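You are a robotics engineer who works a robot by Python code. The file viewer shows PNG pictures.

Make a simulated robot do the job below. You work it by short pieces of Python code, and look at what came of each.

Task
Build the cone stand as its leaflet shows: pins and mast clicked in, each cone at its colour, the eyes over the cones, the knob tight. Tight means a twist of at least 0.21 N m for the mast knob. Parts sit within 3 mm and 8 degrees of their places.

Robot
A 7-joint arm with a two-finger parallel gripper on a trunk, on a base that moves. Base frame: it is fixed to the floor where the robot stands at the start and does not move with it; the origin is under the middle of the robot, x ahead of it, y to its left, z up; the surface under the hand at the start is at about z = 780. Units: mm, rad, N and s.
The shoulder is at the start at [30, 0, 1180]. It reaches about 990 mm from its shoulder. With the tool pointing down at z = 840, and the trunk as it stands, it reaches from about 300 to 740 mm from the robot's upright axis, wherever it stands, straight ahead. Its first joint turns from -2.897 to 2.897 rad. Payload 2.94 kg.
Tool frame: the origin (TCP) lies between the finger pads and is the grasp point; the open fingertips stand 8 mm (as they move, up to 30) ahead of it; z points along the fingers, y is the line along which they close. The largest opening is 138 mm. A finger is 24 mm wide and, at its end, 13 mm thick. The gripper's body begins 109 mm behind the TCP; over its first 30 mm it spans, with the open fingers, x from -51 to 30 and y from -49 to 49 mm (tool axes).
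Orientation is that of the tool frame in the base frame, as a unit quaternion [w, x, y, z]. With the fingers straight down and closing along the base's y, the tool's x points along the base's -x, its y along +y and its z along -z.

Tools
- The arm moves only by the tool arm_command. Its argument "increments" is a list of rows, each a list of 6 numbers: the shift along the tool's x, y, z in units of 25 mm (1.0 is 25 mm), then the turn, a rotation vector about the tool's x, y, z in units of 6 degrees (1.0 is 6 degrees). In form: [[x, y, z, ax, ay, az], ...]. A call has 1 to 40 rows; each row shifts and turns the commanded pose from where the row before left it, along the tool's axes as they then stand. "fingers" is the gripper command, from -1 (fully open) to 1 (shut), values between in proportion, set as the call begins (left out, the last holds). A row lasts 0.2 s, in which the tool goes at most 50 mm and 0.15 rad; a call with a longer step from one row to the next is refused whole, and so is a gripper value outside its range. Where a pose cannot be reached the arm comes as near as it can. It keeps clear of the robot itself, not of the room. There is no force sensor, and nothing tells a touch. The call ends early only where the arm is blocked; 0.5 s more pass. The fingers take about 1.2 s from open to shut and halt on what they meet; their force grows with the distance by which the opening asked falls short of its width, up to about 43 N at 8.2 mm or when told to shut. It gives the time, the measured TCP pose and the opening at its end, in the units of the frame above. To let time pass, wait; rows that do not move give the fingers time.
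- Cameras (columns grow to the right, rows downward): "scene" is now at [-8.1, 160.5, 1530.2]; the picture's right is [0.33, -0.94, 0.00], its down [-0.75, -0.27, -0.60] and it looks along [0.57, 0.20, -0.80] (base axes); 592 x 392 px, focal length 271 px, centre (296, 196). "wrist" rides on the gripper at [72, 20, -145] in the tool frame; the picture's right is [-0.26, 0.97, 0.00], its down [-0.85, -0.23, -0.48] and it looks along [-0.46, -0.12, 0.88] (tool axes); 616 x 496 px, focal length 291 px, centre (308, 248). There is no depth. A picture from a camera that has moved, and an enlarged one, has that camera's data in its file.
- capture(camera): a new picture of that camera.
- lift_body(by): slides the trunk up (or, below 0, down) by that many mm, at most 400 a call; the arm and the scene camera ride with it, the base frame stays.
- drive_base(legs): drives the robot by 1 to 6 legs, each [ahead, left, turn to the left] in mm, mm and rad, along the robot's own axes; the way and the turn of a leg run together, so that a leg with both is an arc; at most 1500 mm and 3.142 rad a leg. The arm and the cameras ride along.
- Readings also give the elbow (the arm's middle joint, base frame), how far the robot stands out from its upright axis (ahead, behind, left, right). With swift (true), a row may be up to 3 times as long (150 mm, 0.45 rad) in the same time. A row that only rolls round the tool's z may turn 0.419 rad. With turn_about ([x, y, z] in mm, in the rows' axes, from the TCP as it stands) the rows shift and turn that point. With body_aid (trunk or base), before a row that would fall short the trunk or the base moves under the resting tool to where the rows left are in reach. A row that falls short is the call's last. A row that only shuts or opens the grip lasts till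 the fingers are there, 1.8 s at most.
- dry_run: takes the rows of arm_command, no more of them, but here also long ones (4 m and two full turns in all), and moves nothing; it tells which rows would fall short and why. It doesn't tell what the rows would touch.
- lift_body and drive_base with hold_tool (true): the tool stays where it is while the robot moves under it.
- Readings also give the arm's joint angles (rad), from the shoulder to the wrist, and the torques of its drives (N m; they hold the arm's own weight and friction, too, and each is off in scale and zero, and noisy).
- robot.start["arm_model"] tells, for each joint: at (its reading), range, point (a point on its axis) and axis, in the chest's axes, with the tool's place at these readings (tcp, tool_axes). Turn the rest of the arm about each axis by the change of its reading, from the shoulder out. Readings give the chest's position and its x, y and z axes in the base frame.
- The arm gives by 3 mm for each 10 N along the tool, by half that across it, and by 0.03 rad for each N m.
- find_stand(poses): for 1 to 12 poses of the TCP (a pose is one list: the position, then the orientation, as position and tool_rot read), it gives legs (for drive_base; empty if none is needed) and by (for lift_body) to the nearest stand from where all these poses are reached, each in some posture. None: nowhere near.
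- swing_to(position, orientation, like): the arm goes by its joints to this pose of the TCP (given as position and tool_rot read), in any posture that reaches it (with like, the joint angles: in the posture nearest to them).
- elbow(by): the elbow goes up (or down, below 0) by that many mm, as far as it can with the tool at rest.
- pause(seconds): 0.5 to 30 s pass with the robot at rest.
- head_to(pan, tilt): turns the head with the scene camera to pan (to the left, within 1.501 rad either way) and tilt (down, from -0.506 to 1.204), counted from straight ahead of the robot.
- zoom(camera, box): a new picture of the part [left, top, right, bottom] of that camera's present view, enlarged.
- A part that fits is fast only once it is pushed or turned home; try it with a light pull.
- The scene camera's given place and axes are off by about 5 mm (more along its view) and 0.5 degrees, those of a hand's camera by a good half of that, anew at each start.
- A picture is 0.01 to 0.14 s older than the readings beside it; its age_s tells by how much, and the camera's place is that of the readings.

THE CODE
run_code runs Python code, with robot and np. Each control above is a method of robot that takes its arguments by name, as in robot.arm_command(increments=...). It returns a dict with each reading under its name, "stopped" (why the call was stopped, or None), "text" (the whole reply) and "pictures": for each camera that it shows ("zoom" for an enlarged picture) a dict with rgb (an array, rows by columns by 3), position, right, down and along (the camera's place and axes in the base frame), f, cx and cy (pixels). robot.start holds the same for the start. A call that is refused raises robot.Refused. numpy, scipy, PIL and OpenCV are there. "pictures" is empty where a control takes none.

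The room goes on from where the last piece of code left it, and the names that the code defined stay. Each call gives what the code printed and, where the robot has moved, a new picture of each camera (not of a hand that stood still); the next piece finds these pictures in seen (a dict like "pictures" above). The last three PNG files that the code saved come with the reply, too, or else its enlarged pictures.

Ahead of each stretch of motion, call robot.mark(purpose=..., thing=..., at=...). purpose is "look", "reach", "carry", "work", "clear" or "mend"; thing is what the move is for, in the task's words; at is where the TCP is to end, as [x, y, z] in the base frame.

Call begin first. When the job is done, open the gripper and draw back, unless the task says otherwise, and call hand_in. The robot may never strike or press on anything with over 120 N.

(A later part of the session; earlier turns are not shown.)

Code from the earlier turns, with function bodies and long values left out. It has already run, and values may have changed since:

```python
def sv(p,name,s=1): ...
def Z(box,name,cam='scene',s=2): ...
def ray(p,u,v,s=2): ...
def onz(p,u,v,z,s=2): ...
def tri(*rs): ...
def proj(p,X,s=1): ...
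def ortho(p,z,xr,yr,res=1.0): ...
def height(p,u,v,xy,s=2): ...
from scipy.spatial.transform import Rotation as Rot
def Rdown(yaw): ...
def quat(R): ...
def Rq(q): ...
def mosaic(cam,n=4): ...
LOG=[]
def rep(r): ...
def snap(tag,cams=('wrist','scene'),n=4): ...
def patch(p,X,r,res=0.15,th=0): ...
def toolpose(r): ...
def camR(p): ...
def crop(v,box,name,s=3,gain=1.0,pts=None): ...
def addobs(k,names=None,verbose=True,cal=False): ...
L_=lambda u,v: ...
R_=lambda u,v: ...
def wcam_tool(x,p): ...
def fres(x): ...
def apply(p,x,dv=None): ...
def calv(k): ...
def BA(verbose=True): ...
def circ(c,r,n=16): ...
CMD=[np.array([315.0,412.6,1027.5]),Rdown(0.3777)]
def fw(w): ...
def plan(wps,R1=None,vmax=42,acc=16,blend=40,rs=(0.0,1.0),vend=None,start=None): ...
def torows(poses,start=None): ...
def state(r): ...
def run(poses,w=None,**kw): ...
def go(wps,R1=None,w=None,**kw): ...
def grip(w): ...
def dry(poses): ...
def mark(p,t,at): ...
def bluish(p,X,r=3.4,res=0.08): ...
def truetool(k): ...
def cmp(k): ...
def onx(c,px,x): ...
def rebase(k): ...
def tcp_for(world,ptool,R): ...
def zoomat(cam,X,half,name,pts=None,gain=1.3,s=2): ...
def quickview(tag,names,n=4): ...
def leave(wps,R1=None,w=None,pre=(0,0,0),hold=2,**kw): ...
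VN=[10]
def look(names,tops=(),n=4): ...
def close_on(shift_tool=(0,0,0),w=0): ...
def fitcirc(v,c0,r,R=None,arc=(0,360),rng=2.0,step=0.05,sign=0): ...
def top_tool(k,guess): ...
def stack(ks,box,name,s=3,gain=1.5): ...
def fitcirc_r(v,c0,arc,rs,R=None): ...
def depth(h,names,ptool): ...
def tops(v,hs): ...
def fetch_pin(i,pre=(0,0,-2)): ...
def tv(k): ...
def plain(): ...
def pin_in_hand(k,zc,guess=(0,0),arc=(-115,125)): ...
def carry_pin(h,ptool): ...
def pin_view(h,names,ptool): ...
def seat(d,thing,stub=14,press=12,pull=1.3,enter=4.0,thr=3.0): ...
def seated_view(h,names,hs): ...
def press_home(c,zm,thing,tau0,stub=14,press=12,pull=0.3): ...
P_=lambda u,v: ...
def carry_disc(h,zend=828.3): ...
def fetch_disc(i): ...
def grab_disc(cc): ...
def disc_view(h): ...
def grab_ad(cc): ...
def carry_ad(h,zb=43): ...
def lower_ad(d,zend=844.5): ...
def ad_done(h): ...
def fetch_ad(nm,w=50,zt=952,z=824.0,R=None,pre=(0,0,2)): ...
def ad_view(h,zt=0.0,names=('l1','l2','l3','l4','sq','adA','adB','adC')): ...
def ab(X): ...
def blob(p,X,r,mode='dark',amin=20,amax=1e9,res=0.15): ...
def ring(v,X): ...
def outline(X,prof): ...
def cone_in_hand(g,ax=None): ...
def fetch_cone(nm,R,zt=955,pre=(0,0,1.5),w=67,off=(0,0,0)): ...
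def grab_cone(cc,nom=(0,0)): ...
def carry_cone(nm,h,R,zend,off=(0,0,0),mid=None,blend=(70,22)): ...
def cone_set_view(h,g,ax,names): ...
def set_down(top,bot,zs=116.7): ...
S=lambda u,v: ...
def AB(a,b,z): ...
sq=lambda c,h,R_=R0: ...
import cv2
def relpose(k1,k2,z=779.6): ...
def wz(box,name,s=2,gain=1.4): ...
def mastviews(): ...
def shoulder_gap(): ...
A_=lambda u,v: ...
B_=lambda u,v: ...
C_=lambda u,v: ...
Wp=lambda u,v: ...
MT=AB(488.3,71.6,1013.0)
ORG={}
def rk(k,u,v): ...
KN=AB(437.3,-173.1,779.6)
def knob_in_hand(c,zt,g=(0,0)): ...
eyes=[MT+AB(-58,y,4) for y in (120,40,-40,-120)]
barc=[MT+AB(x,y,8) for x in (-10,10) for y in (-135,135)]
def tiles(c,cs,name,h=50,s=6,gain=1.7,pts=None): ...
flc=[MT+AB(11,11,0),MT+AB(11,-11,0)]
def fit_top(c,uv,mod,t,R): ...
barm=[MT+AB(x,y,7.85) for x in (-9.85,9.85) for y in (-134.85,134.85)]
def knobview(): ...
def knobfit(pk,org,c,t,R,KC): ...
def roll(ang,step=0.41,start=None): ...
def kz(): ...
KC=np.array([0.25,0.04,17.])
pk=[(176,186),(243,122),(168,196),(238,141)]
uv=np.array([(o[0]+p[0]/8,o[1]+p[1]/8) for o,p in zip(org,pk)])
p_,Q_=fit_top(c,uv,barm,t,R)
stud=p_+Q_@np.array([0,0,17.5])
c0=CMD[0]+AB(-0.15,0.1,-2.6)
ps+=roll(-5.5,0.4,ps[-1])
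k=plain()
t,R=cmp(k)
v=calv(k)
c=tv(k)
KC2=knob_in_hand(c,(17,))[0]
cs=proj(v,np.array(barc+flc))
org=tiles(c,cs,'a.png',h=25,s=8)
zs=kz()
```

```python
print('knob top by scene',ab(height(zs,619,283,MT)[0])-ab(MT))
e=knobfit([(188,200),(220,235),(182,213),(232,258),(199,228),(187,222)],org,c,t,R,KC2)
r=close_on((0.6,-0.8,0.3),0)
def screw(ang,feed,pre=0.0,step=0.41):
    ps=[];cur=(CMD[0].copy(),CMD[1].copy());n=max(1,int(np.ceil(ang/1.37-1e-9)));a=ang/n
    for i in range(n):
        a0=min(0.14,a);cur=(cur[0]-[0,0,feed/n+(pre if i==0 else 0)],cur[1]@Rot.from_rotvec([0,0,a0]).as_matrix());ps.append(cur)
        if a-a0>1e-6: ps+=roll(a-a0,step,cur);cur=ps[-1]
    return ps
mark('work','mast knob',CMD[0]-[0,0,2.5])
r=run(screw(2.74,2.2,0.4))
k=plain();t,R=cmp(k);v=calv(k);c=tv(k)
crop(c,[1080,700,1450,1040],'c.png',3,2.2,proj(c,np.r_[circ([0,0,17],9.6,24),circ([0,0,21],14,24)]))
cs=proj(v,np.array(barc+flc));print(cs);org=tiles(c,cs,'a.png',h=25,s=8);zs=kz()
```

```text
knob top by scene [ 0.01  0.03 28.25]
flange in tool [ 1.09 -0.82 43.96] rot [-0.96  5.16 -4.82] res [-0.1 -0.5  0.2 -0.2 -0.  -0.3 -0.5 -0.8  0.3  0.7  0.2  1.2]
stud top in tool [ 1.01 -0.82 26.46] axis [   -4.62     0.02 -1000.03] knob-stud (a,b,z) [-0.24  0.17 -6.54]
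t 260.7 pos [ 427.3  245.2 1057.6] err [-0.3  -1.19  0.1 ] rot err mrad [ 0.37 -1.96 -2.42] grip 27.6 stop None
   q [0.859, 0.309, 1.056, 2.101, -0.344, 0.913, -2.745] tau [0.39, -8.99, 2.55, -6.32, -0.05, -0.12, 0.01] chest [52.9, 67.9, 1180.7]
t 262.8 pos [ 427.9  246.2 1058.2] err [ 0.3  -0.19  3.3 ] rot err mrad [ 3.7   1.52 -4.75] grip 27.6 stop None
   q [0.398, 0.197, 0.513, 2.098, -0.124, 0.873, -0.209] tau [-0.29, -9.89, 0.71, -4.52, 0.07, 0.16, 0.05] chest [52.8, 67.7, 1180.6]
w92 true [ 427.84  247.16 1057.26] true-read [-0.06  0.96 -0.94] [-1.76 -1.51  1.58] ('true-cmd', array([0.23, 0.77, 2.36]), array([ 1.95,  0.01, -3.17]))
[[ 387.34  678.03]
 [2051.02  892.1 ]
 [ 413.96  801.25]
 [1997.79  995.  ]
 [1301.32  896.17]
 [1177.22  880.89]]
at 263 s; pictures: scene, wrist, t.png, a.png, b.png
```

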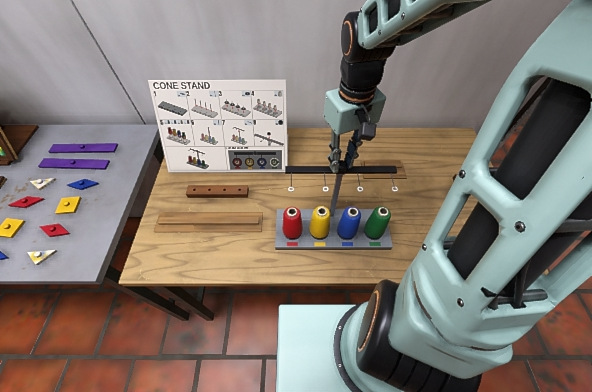

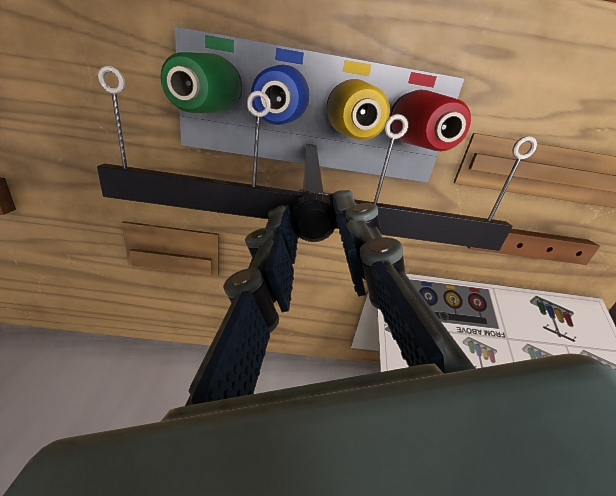

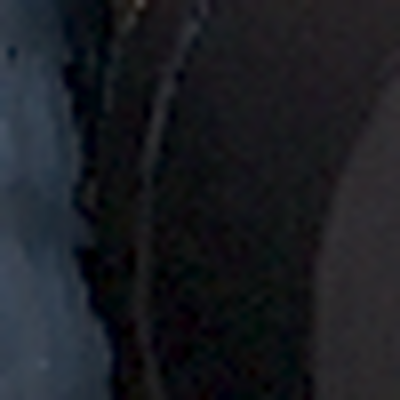

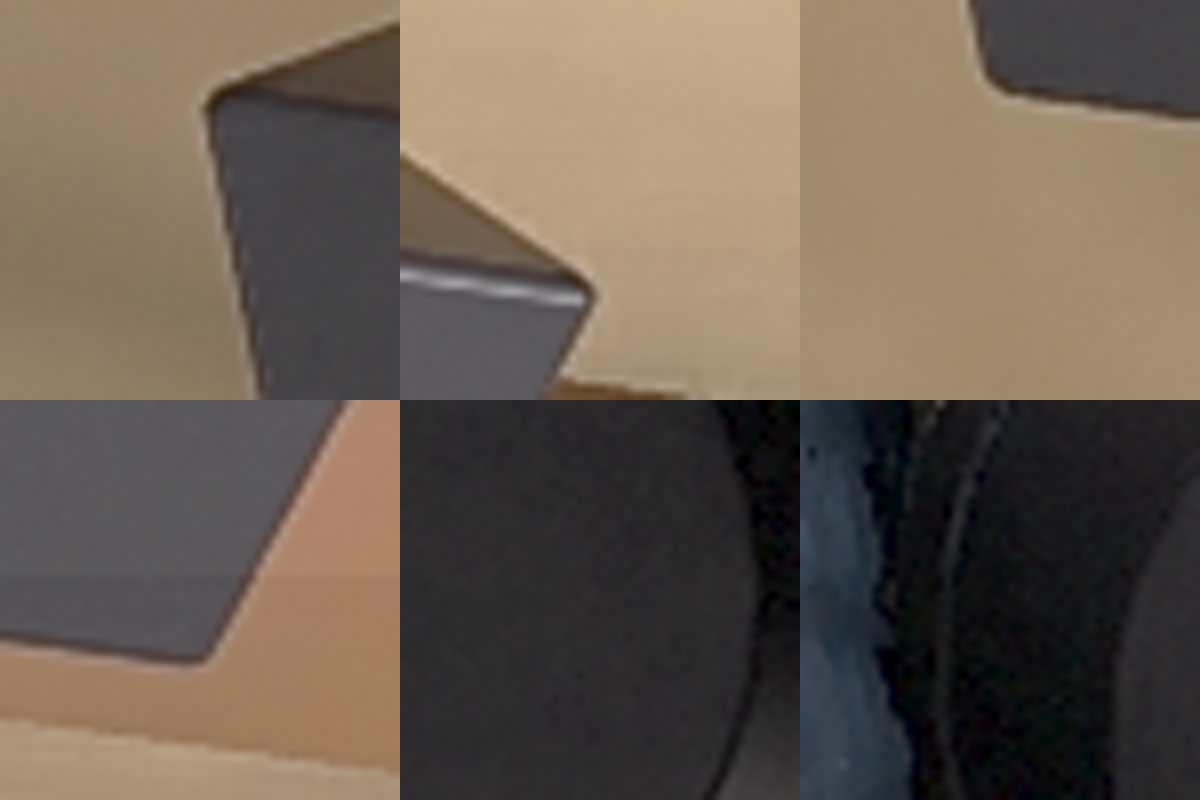

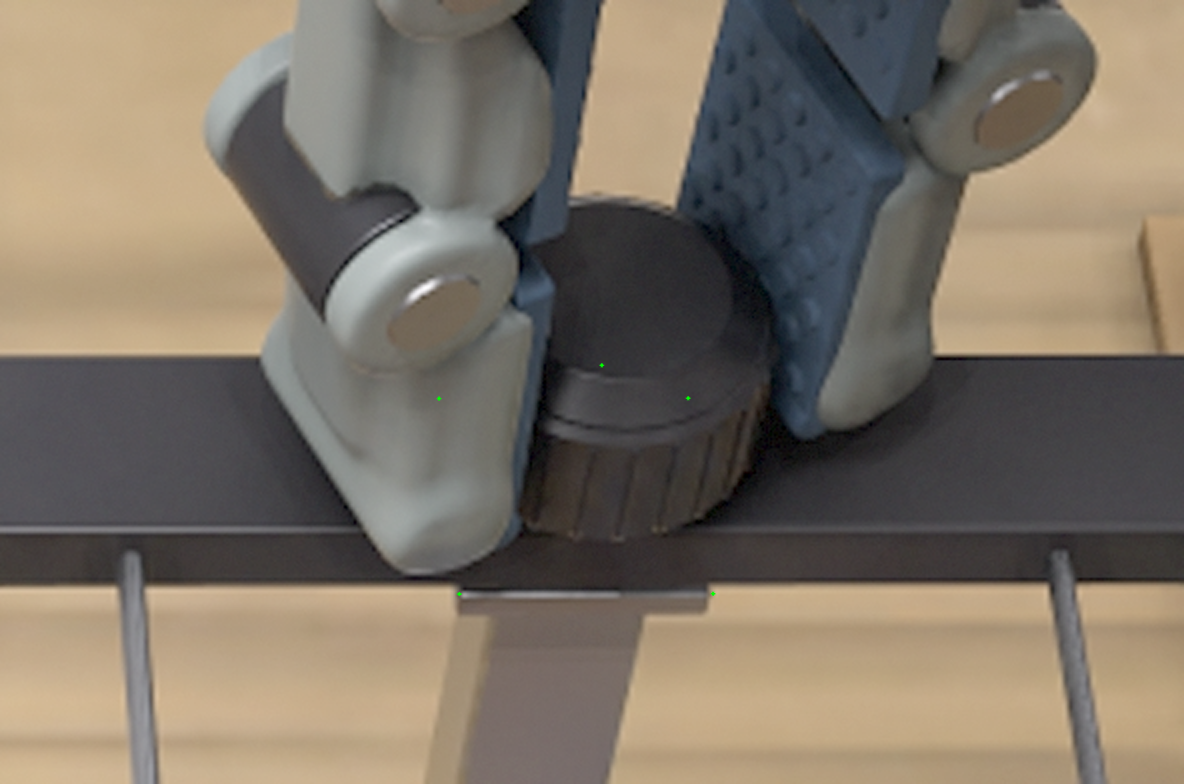

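```python
def barfit(pk,org,c,t,R):
    uv=np.array([(o[0]+p[0]/8,o[1]+p[1]/8) for o,p in zip(org,pk)]);return fit_top(c,uv,barm,t,R)
p_,Q_=barfit([(203,96),(199,291),(185,92),(208,265)],org,c,t,R)
print([l for l in LOG[-1]['text'].split('\n') if 'allow' in l])
mark('work','mast knob',CMD[0]+[0,0,1.5])
ps=[(CMD[0]+[0,0,1.5],CMD[1]@Rot.from_rotvec([0,0,0.14]).as_matrix())];ps+=roll(2.92,0.41,ps[-1]);dry(ps)
r=run(ps)
k=plain();t,R=cmp(k);v=calv(k);c=tv(k)
cs=proj(v,np.array(barc+flc));print(cs);org=tiles(c,cs,'a.png',h=25,s=8);zs=kz()
```

```text
flange in tool [ 1.09 -0.28 43.51] rot [-0.02 -3.28 14.19] res [-0.3 -0.2  0.4 -0.6  0.4  0.2 -0.5  0.5]
["joints allow a turn about the tool's z of: [3.316, -3.665]"]
9 every row is in reach
t 265.0 pos [ 426.2  244.5 1056.7] err [-1.4  -1.89  0.3 ] rot err mrad [-4.77 -8.79 -1.23] grip 27.6 stop None
   q [0.077, 0.171, 0.164, 2.103, -0.044, 0.866, 2.775] tau [-0.49, -10.57, 1.19, -6.05, 0.63, -0.04, 0.01] chest [53.2, 67.6, 1179.8]
w93 true [ 426.78  246.51 1056.41] true-read [ 0.58  2.01 -0.29] [ 1.5   2.03 -0.05] ('true-cmd', array([-0.82,  0.13,  0.01]), array([-3.27, -6.76, -1.28]))
[[1973.39 1049.64]
 [ 402.2   736.36]
 [2032.7   953.12]
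 [ 386.2   606.69]
 [1207.88  757.99]
 [1336.73  785.36]]
at 265 s; pictures: scene, wrist, t.png, a.png, b.png
```

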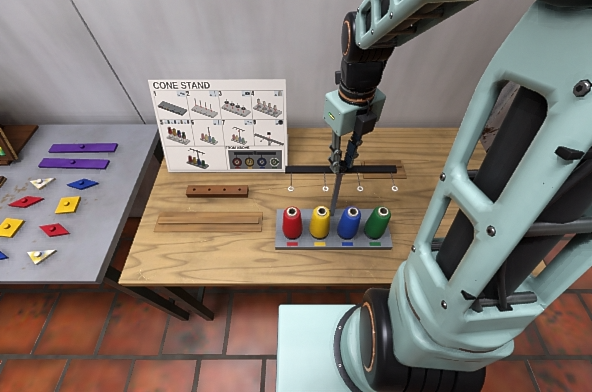

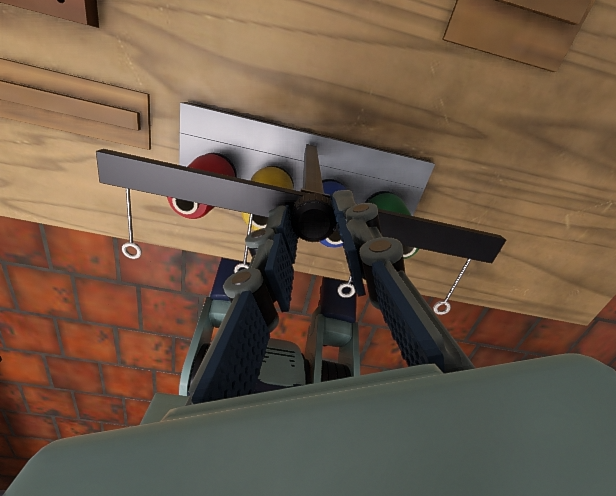

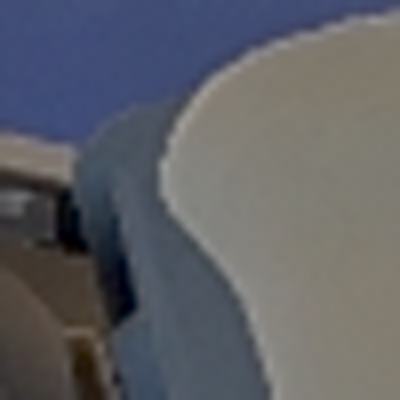

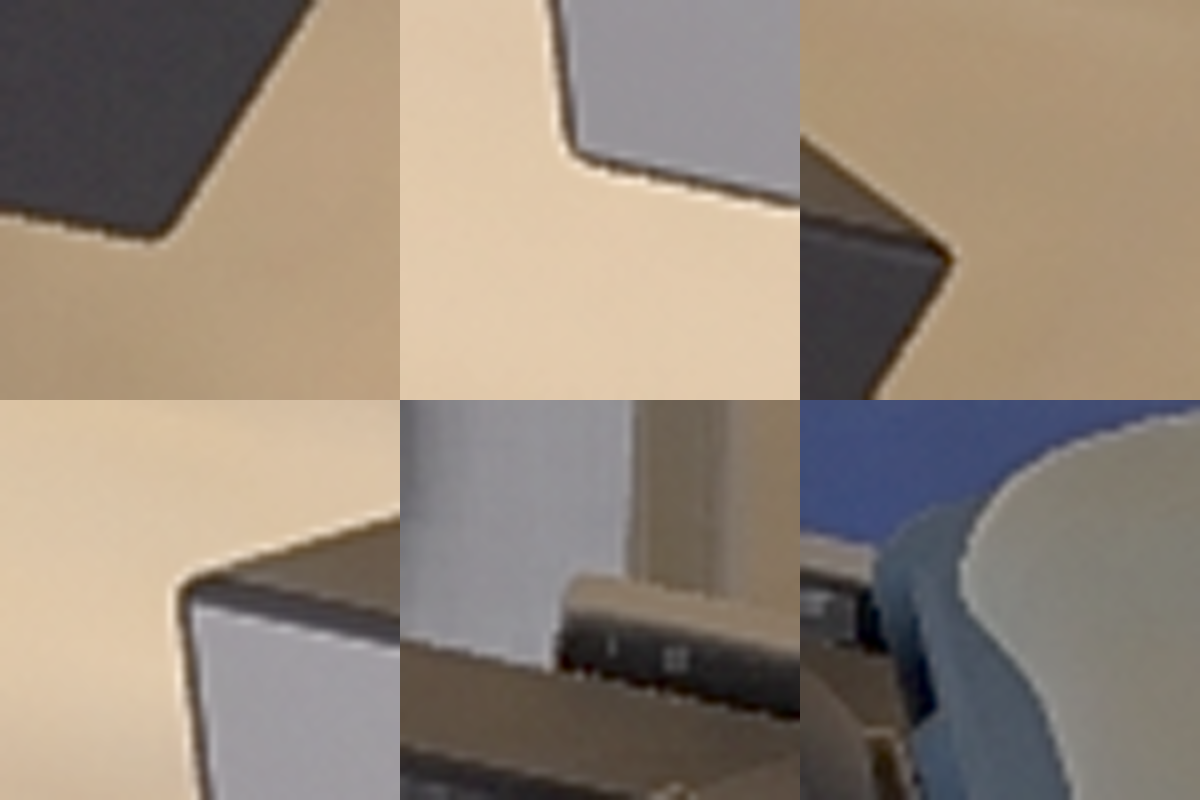

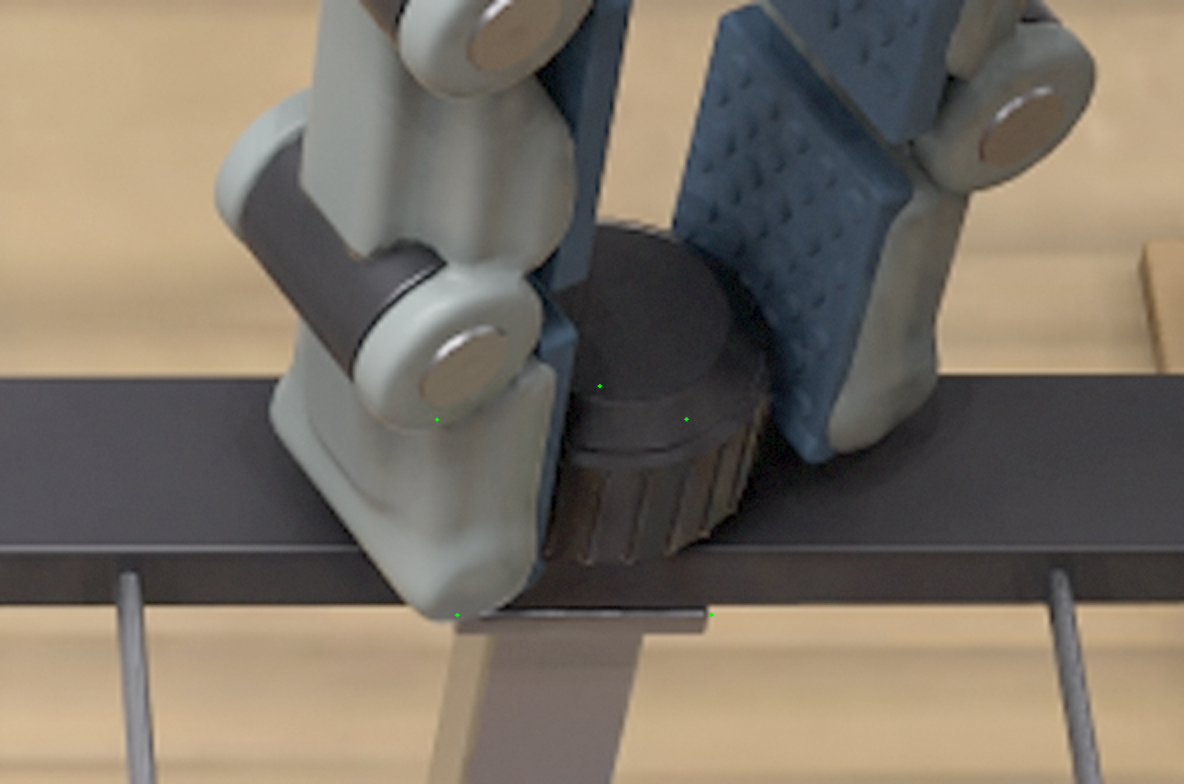

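```python
p_,Q_=barfit([(162,243),(168,160),(158,257),(177,183)],org,c,t,R)
def knob_scene(name='b.png'):
    z=zoomat('scene',MT+[0,0,15],14,name,gain=1.8)
    # flange near edge (bright line) as reference, knob top circle
    g=z['rgb'].astype(float).mean(2);q=proj(z,MT+AB(-11,4,0));u,v0=int(q[0]),int(q[1])
    p=g[v0-8:v0+9,u-12:u+12].mean(1);i=np.argmax(p[1:-1])+1;vf=v0-8+i+0.5+0.5*(p[i-1]-p[i+1])/(p[i-1]-2*p[i]+p[i+1])
    da=ab(onz(z,u,vf,MT[2],1))[0]-ab(MT)[0]+11
    best=None
    for h in np.arange(22,30,0.05):
        for db in (-0.4,-0.2,0,0.2,0.4):
            C=MT+AB(da,db,h);a=np.radians(np.arange(0,360,4.));dirs=np.stack([np.cos(a),np.sin(a),0*a],1)
            def samp(P):
                uv=(proj(z,P)-0.5).astype(np.float32);return cv2.remap(g.astype(np.float32),uv[None,:,0],uv[None,:,1],cv2.INTER_LINEAR)[0]
            s=np.sqrt(np.abs(samp(C+dirs*9.85)-samp(C+dirs*9.35))).mean()
            if best is None or s>best[0]: best=(s,h,db)
    print('flange da',round(da,2),'knob top',best);C=MT+AB(da,best[2],best[1])
    crop(z,[0,0,592,392],name,2,1.8,proj(z,circ(C,9.6,24)));return best[1]
def back(dz=0.0,ang=5.8):
    c0=CMD[0]-[0,0,dz];mark('work','mast knob',c0)
    ps=[(c0,CMD[1]),(c0,CMD[1])];ps+=roll(-ang,0.415,ps[-1]);r=run(ps,w=38)
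    h=knob_scene();k=plain();c=tv(k);t,R=truetool(k);zt=t[2]-MT[2]-h+0.3
    kc=knob_in_hand(c,(zt,))[0];return h,kc
def stroke(kc,ang=5.8,push=0.8):
    s=np.clip(0.7*kc[:2],-1,1);c0=CMD[0]+CMD[1]@np.r_[s,0];mark('work','mast knob',c0-[0,0,push])
    ps=[(c0,CMD[1])]*3+[(c0-[0,0,push],CMD[1]@Rot.from_rotvec([0,0,0.12]).as_matrix())];ps+=roll(ang-0.12,0.41,ps[-1])
    return run(ps,w=0)
h,kc=back(0.0);HS=[28.25,h]
zs=None
```

```text
flange in tool [ 0.34 -0.06 43.06] rot [-3.11 -1.46  5.51] res [-0.2  0.3  0.2  0.4  0.1 -0.3 -0.1 -0.3]
t 268.8 pos [ 427.6  246.9 1056.2] err [-0.    0.51 -0.2 ] rot err mrad [-1.59 -2.34  1.88] grip 38.4 stop None
   q [0.822, 0.298, 1.014, 2.1, -0.325, 0.906, -2.766] tau [0.21, -9.03, 2.12, -6.78, -0.09, -0.12, 0.05] chest [52.1, 68.7, 1180.6]
flange da 0.09 knob top (np.float32(3.7274933), np.float64(27.00000000000007), 0)
16.584396220960773 [-0.17  0.56 16.58] 7.41 [-0.33  0.53 20.58] 13.03
at 269 s; pictures: scene, wrist, b.png
```

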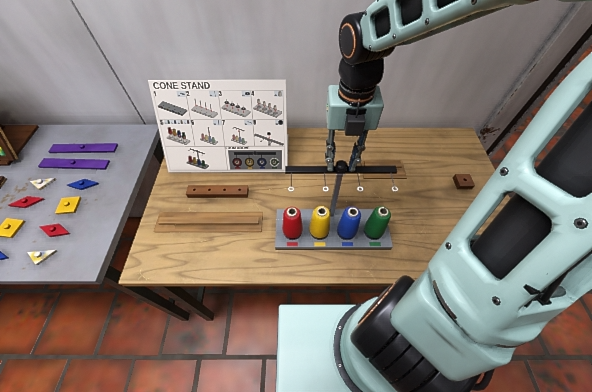

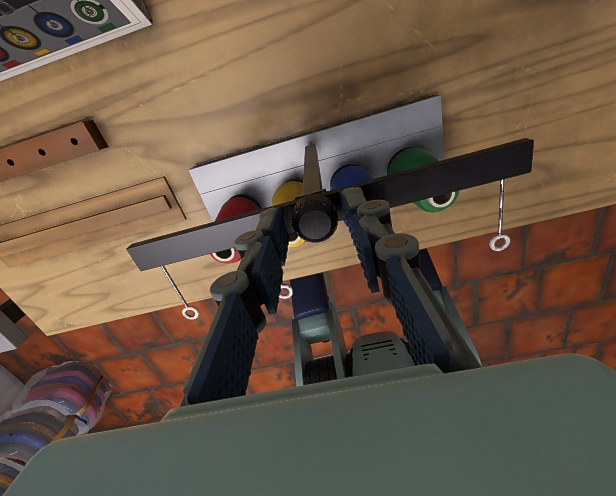

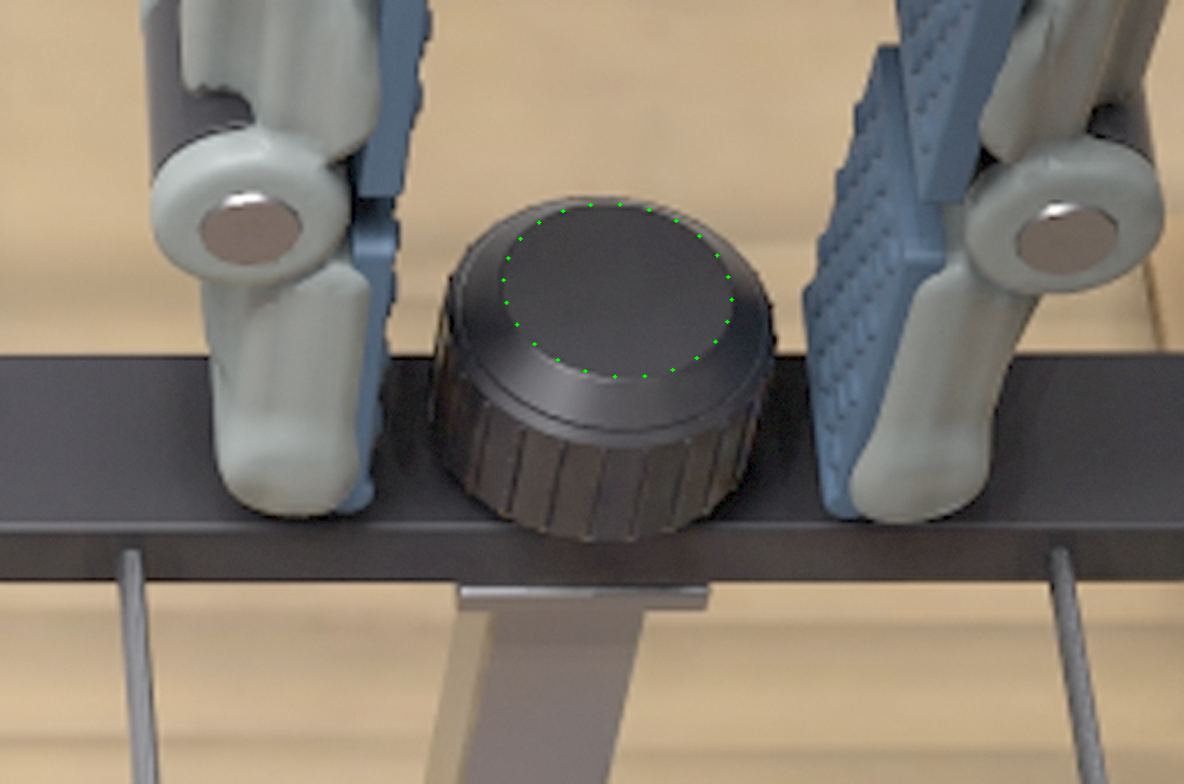

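```python
r=stroke(kc,push=1.1);print('J7',r['joint torques'][6])
if abs(r['joint torques'][6]-0.03)<0.15:
    h,kc=back(0.0);HS.append(h);print(HS)
```

```text
t 273.3 pos [ 427.4  246.1 1054.8] err [-0.24  0.12 -0.5 ] rot err mrad [-3.79 -6.14 -3.88] grip 27.6 stop None
   q [0.044, 0.173, 0.124, 2.105, -0.033, 0.86, 2.765] tau [0.63, -12.46, -0.16, -6.19, 0.02, -0.05, 0.08] chest [52.1, 68.7, 1180.5]
J7 0.08
t 277.2 pos [ 426.7  246.9 1056.7] err [-0.94  0.92  1.4 ] rot err mrad [ 2.71 -3.56 -0.08] grip 37.6 stop None
   q [0.836, 0.298, 1.028, 2.105, -0.33, 0.904, -2.759] tau [0.42, -9.51, 2.01, -6.73, -0.02, -0.1, 0.06] chest [52.1, 68.9, 1178.9]
flange da -0.16 knob top (np.float32(3.6779592), np.float64(26.550000000000065), 0.2)
16.173043920804894 [ 0.4   0.3  16.17] 7.15 [ 0.24  0.26 20.17] 12.67
[28.25, np.float64(27.00000000000007), np.float64(26.550000000000065)]
at 277 s; pictures: scene, wrist, b.png
```

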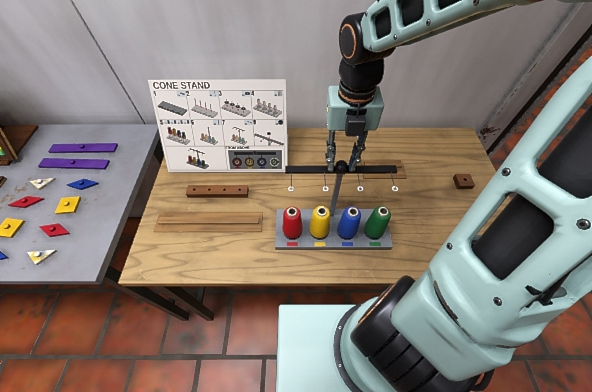

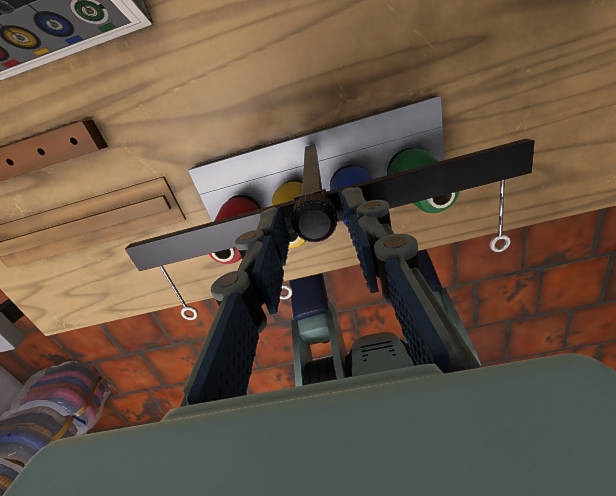

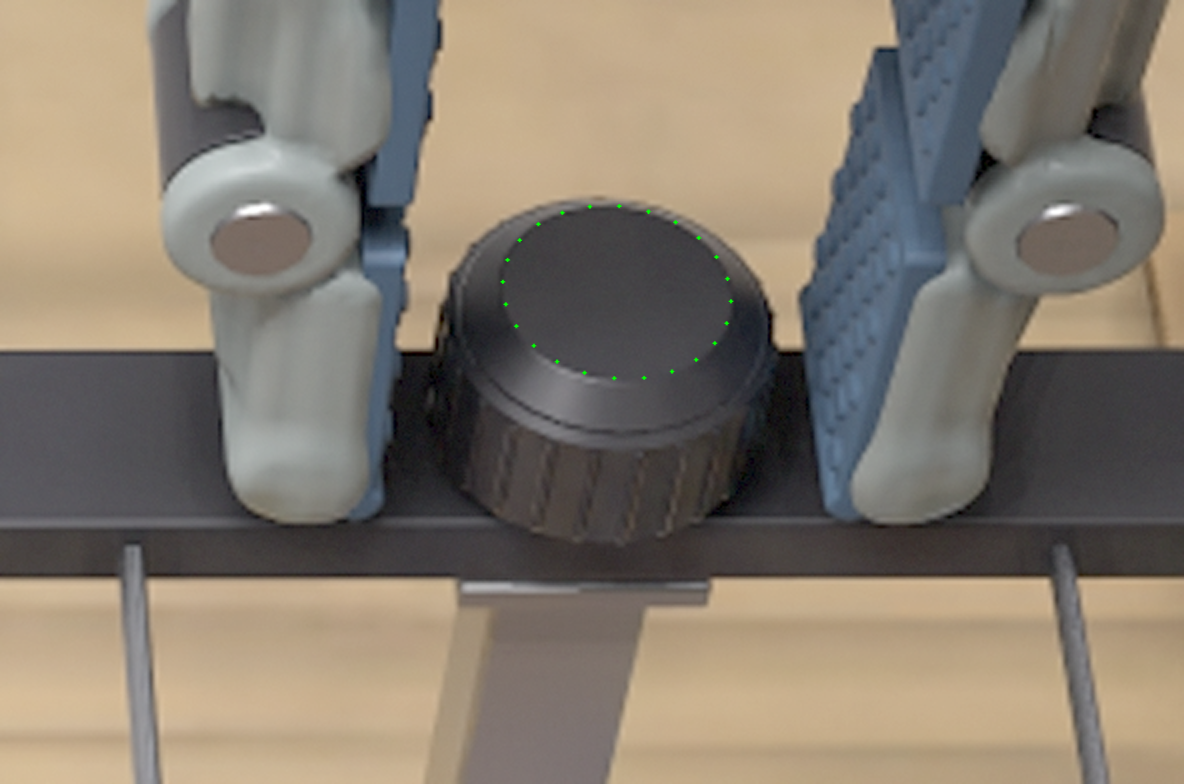

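```python
r=stroke(kc,push=1.3);print('J7',r['joint torques'][6])
if abs(r['joint torques'][6]-0.03)<0.15:
    h,kc=back(0.0);HS.append(h);print(HS)
```

```text
t 281.7 pos [ 427.2  246.3 1053.2] err [-0.78  0.41 -0.8 ] rot err mrad [ 0.    0.   -1.23] grip 26.1 stop None
   q [0.049, 0.178, 0.127, 2.103, -0.03, 0.862, 2.758] tau [0.18, -11.05, 0.2, -6.04, 0.02, -0.2, 0.03] chest [52.1, 68.7, 1178.9]
J7 0.03
t 285.6 pos [ 426.6  244.8 1054.2] err [-1.38 -1.09  0.2 ] rot err mrad [ 0.    0.   -0.08] grip 38.1 stop None
   q [0.806, 0.298, 0.99, 2.103, -0.318, 0.897, -2.773] tau [0.28, -8.6, 1.68, -6.58, -0.19, -0.07, 0.08] chest [52.2, 68.9, 1179.2]
flange da -0.0 knob top (np.float32(3.683339), np.float64(25.300000000000047), 0.2)
14.659753577765695 [-0.64 -0.54 14.66] 7.49 [-0.75 -0.57 18.66] 13.06
[28.25, np.float64(27.00000000000007), np.float64(26.550000000000065), np.float64(25.300000000000047)]
at 286 s; pictures: scene, wrist, b.png
```

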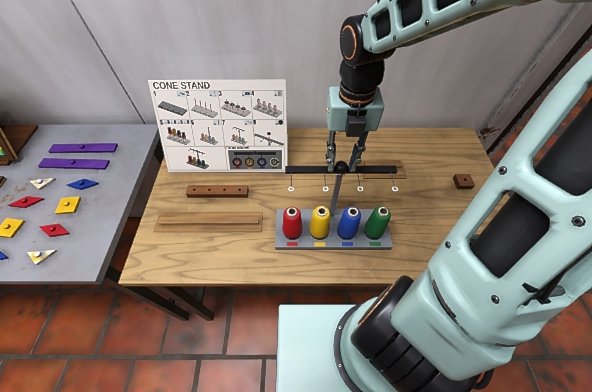

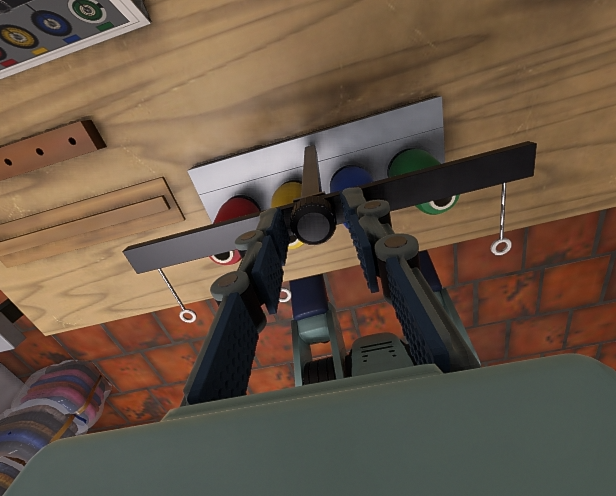

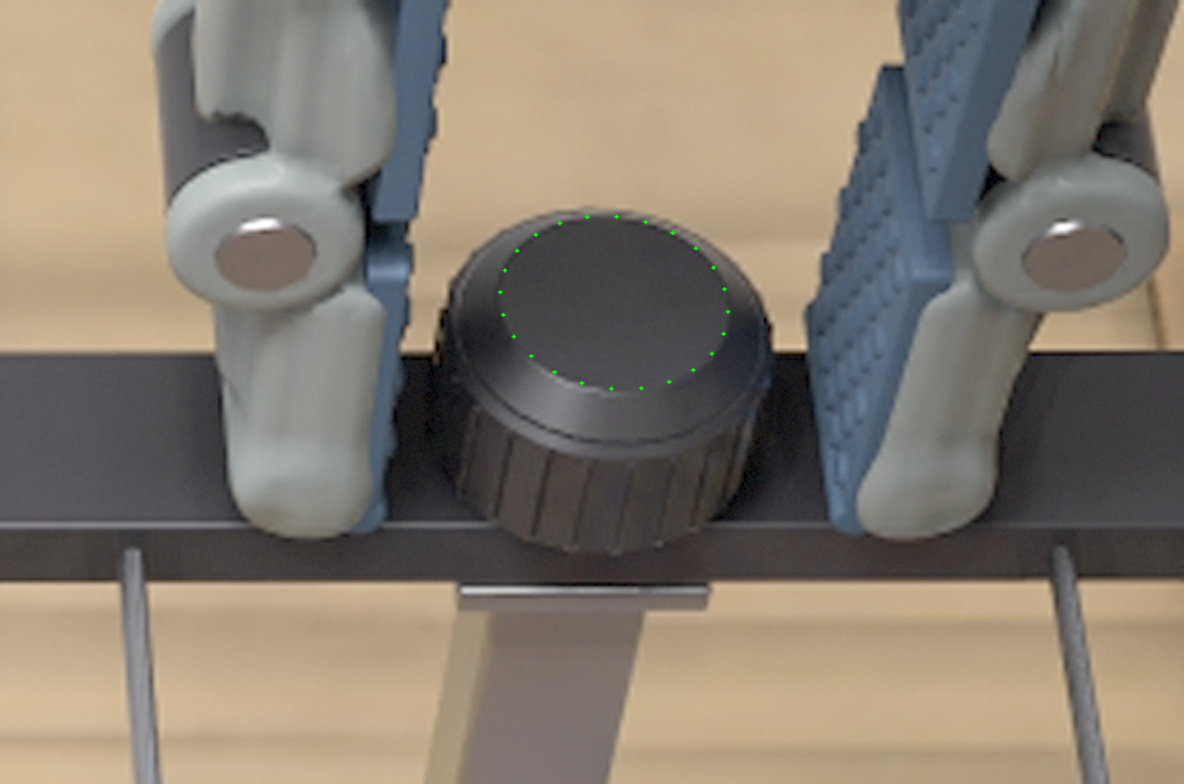

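```python
def j7(r):
    t,R=toolpose(r);lag=Rot.from_matrix(R.T@CMD[1]).as_rotvec()[2]
    print('   J7 torque',r['joint torques'][6],'lag mrad',round(lag*1000,1));return r['joint torques'][6]
r=stroke(kc*0.6,ang=4.2,push=0.8);tq=j7(r)
for a in (0.8,0.8):
    if abs(tq-0.04)>0.12: break
    r=run(roll(a,0.27));tq=j7(r)
h=knob_scene()
```

```text
t 289.2 pos [ 428.9  246.8 1051.5] err [ 1.25  0.8  -1.7 ] rot err mrad [0.   0.   3.06] grip 26.0 stop None
   q [0.218, 0.187, 0.314, 2.105, -0.075, 0.859, 1.197] tau [1.35, -11.8, 0.27, -6.28, 0.1, -0.07, 0.25] chest [52.4, 68.8, 1179.1]
   J7 torque 0.25 lag mrad 3.1
flange da 0.04 knob top (np.float32(2.8240373), np.float64(24.90000000000004), -0.2)
at 289 s; pictures: scene, wrist, b.png
```

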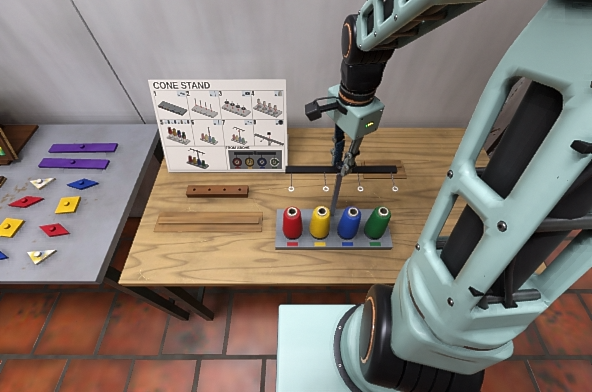

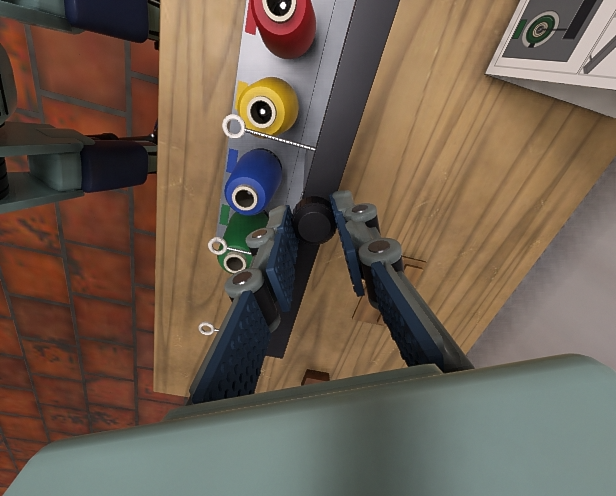

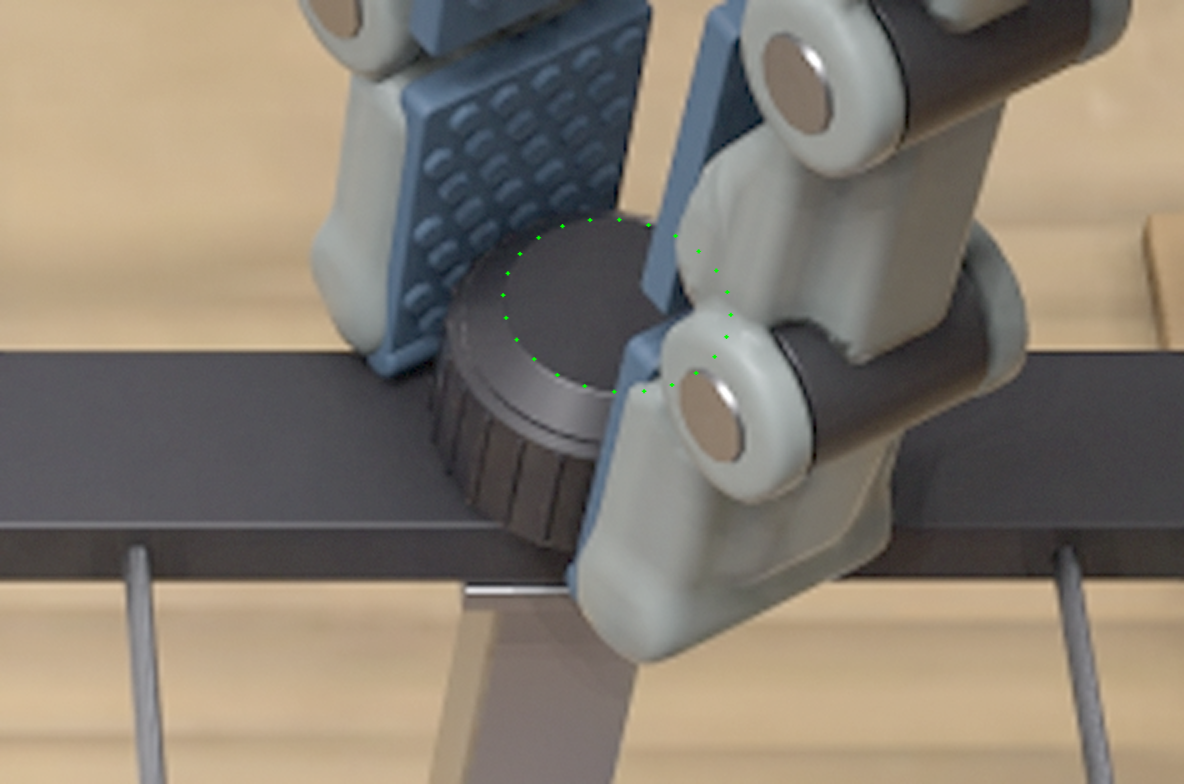

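```python
rc=robot.capture(camera='wrist');print([k for k in rc if k!='pictures'],rc.get('joint torques'))
kprev='w%d'%(VN[0]-1);k=plain();print(kprev,k)
stack([kprev,k],[1130,740,1400,1000],'a.png',2.6,2.2)
free=[l['joint torques'][6] for l in LOG[-60:-1]];print(np.mean(free),np.std(free))
print([ (l['joint angles'][6],l['joint torques'][6]) for l in LOG[-14:]])
```

```text
['stopped', 'text', 'taken'] None
w96 w97
0.028135593220338987 0.03903386518688293
[(-1.635, 0.0), (-2.777, 0.0), (-2.773, 0.0), (2.482, 0.0), (-2.752, 0.09), (-2.745, 0.01), (-0.209, 0.05), (2.775, 0.01), (-2.766, 0.05), (2.765, 0.08), (-2.759, 0.06), (2.758, 0.03), (-2.773, 0.08), (1.197, 0.25)]
at 289 s; pictures: a.png
```

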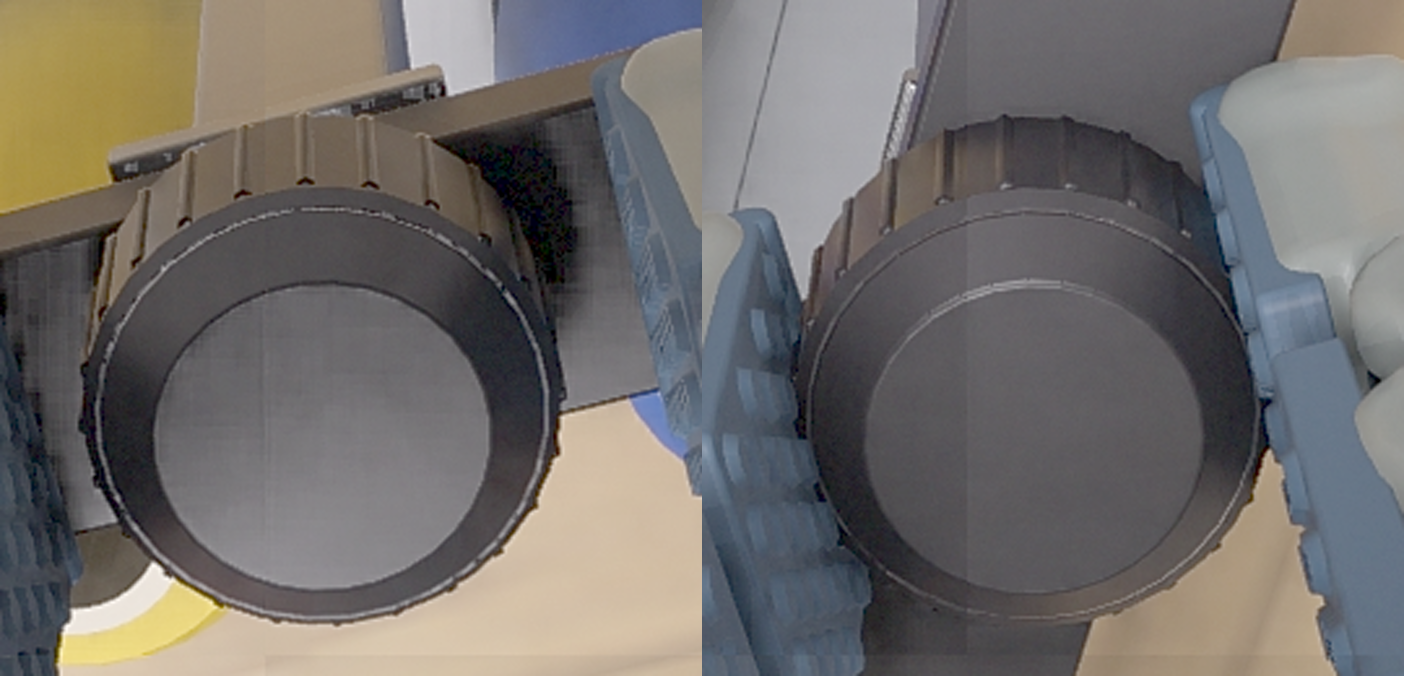

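```python
def torque(n=3):
    ts=[LOG[-1]['joint torques'][6]]+[robot.pause(seconds=0.5)['joint torques'][6] for _ in range(n)]
    print('   J7',ts,'net',round(np.mean(ts)-0.028,3));return np.mean(ts)-0.028
def ribs(k,g=(0,0),zt=14.6):
    c=tv(k);cc,sc=fitcirc(c,[g[0],g[1],zt],9.6,rng=2.0)
    a=np.radians(np.arange(-35,55,0.25));g_=cv2.GaussianBlur(c['rgb'].astype(np.float32).mean(2),(0,0),0.6);acc=0
    for dz in np.arange(6.5,14,0.5):
        P=cc+np.stack([14.15*np.cos(a),14.15*np.sin(a),dz+0*a],1);uv=(proj(c,P)-0.5).astype(np.float32)
        acc=acc+cv2.remap(g_,uv[None,:,0],uv[None,:,1],cv2.INTER_LINEAR)[0]
    s=np.log(acc);e=np.gradient(s)**2;ph=np.degrees(np.angle((e*np.hanning(len(a))*np.exp(24j*a)).sum()))/24
    print('   ',k,'centre',cc,'rib phase',round(ph,2));return ph
ribs('w96',(-0.6,-0.5));ribs('w97')
torque(2)
mark('work','mast knob',CMD[0])
r=run(roll(0.15,0.05));j7(r);tq=torque(2);k=plain();ribs(k);stack(['w97',k],[1130,740,1400,1000],'a.png',2.6,2.2)
```

```text
w96 centre [-0.6  -0.55 14.6 ] rib phase -4.24
    w97 centre [-0.78 -0.12 14.6 ] rib phase -5.61
   J7 [0.25, 0.09, 0.1] net 0.119
t 291.1 pos [ 428.4  247.3 1051.5] err [ 0.75  1.3  -1.7 ] rot err mrad [ 2.85 -3.44 20.09] grip 26.9 stop None
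   q [0.199, 0.185, 0.295, 2.107, -0.073, 0.857, 1.33] tau [1.02, -12.15, -0.46, -6.26, 0.35, 0.0, 0.71] chest [52.3, 68.9, 1179.1]
   J7 torque 0.71 lag mrad 20.1
   J7 [0.71, 0.67, 0.59] net 0.629
    w98 centre [-1.38 -0.1  14.6 ] rib phase -0.05
at 292 s; pictures: scene, wrist, a.png
```

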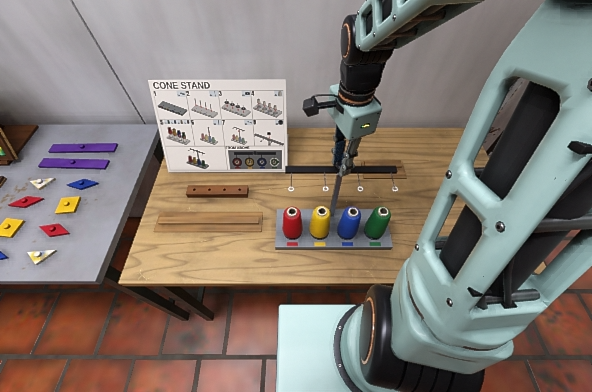

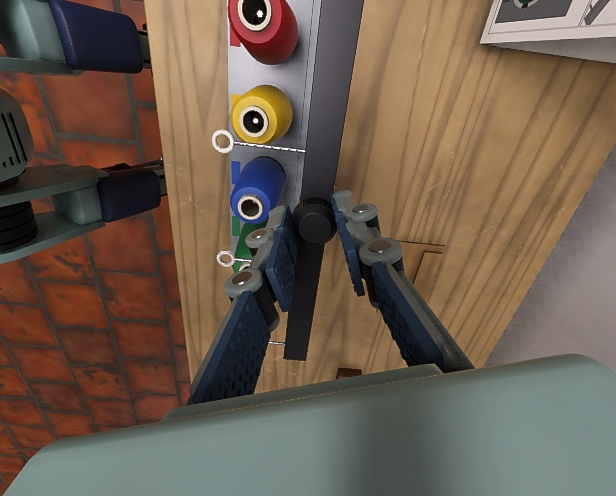

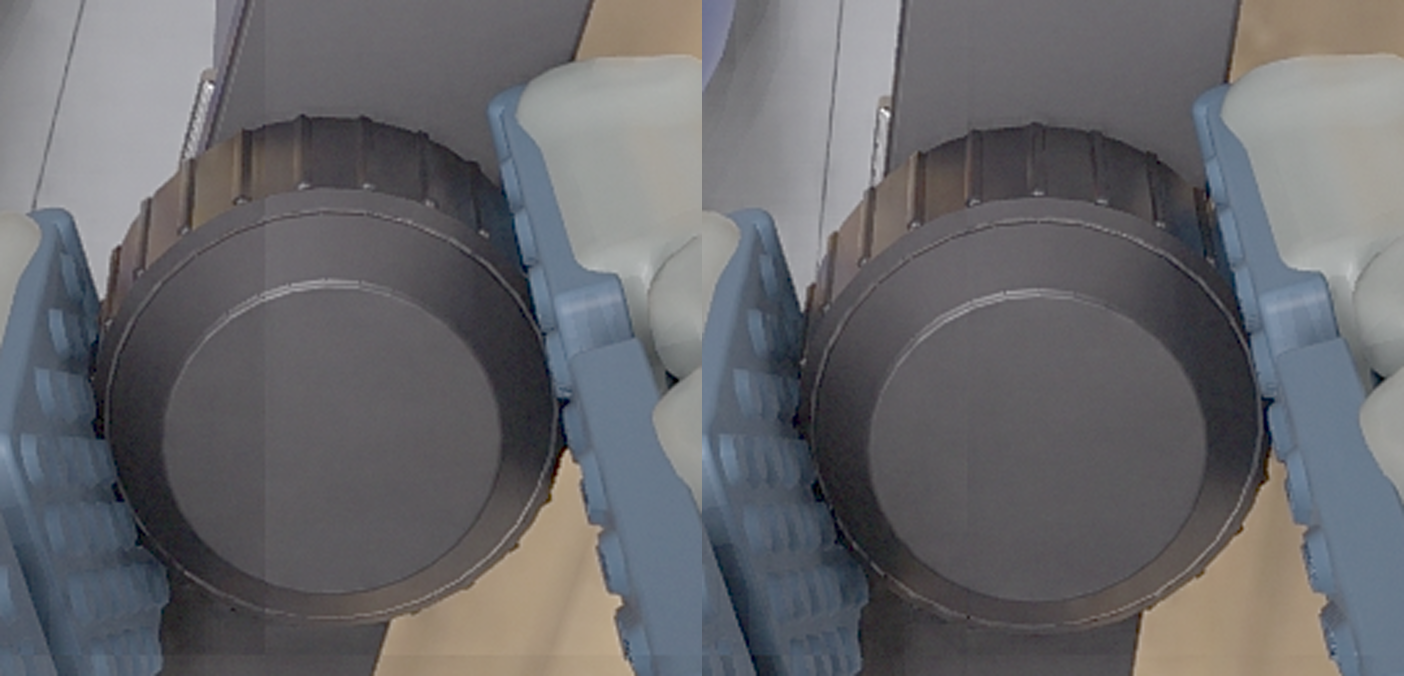

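```python
def edgefit(v,C,r,arc,rngz,rs=None,sign=0):
    g=cv2.GaussianBlur(v['rgb'].astype(np.float32),(0,0),0.6);a=np.radians(np.arange(arc[0],arc[1],1.));dirs=np.stack([np.cos(a),np.sin(a),0*a],1)
    def samp(P):
        uv=(proj(v,P)-0.5).astype(np.float32);return cv2.remap(g,uv[None,:,0],uv[None,:,1],cv2.INTER_LINEAR)[0]
    sc=[np.sqrt(np.linalg.norm(samp(C+[0,0,z]+dirs*(r+0.15))-samp(C+[0,0,z]+dirs*(r-0.15)),axis=1)).mean() for z in rngz]
    return rngz[int(np.argmax(sc))],max(sc)
ims=[]
for kk in ['w29','w28','w62','w8','w22']:
    v=calv(kk);ct,s1=fitcirc(v,np.r_[KN[:2],795.5],9.6,rng=2)
    az=np.degrees(np.arctan2(*(v['position']-ct)[1::-1]))
    print(kk,ab(ct),[ (r_,np.round(edgefit(v,ct,r_,(az-50,az+50),np.arange(-19,-14,0.05)),2)) for r_ in (13.6,13.8,14.0)],'rim',np.round(edgefit(v,ct,13.8,(az-50,az+50),np.arange(-6,-3.4,0.05)),2))
v=calv('w29');ct,_=fitcirc(v,np.r_[KN[:2],795.5],9.6,rng=2);x0,y0=ORG['w29']
crop(v,[x0+20,y0+20,x0+240,y0+210],'a.png',6,2.3,proj(v,np.r_[circ(ct,9.6,36),circ(ct-[0,0,4],13.8,36),circ(ct-[0,0,16],13.8,36)]))
v=calv('w63');ct,_=fitcirc(v,np.r_[KN[:2],795.5],9.6,rng=2)
for r_ in np.arange(13.5,14.21,0.1): print(round(r_,1),np.round(fitcirc(v,ct-[0,0,4],r_,rng=0.8)[1],2),end='; ')
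```

```text
w29 [ 437.19 -173.06  795.5 ] [(13.6, array([-17.  ,   5.48])), (13.8, array([-16.7 ,   5.58])), (14.0, array([-16.4 ,   5.62]))] rim [-4.3   3.11]
w28 [ 437.14 -172.91  795.5 ] [(13.6, array([-16.9 ,   5.18])), (13.8, array([-16.6 ,   5.26])), (14.0, array([-16.3 ,   5.27]))] rim [-4.25  3.09]
w62 [ 438.22 -172.46  795.5 ] [(13.6, array([-19.  ,   2.57])), (13.8, array([-19.  ,   2.68])), (14.0, array([-19. ,   2.8]))] rim [-4.05  3.07]
w8 [ 437.15 -173.17  795.5 ] [(13.6, array([-17.  ,   6.23])), (13.8, array([-16.6 ,   6.31])), (14.0, array([-16.2 ,   6.34]))] rim [-4.3   2.84]
w22 [ 437.06 -172.52  795.5 ] [(13.6, array([-16.55,   4.83])), (13.8, array([-16.35,   4.91])), (14.0, array([-16.15,   4.96]))] rim [-4.05  4.49]
13.5 5.34; 13.6 5.4; 13.7 5.28; 13.8 5.57; 13.9 5.78; 14.0 5.77; 14.1 5.43; 14.2 5.17;
at 292 s; pictures: a.png
```

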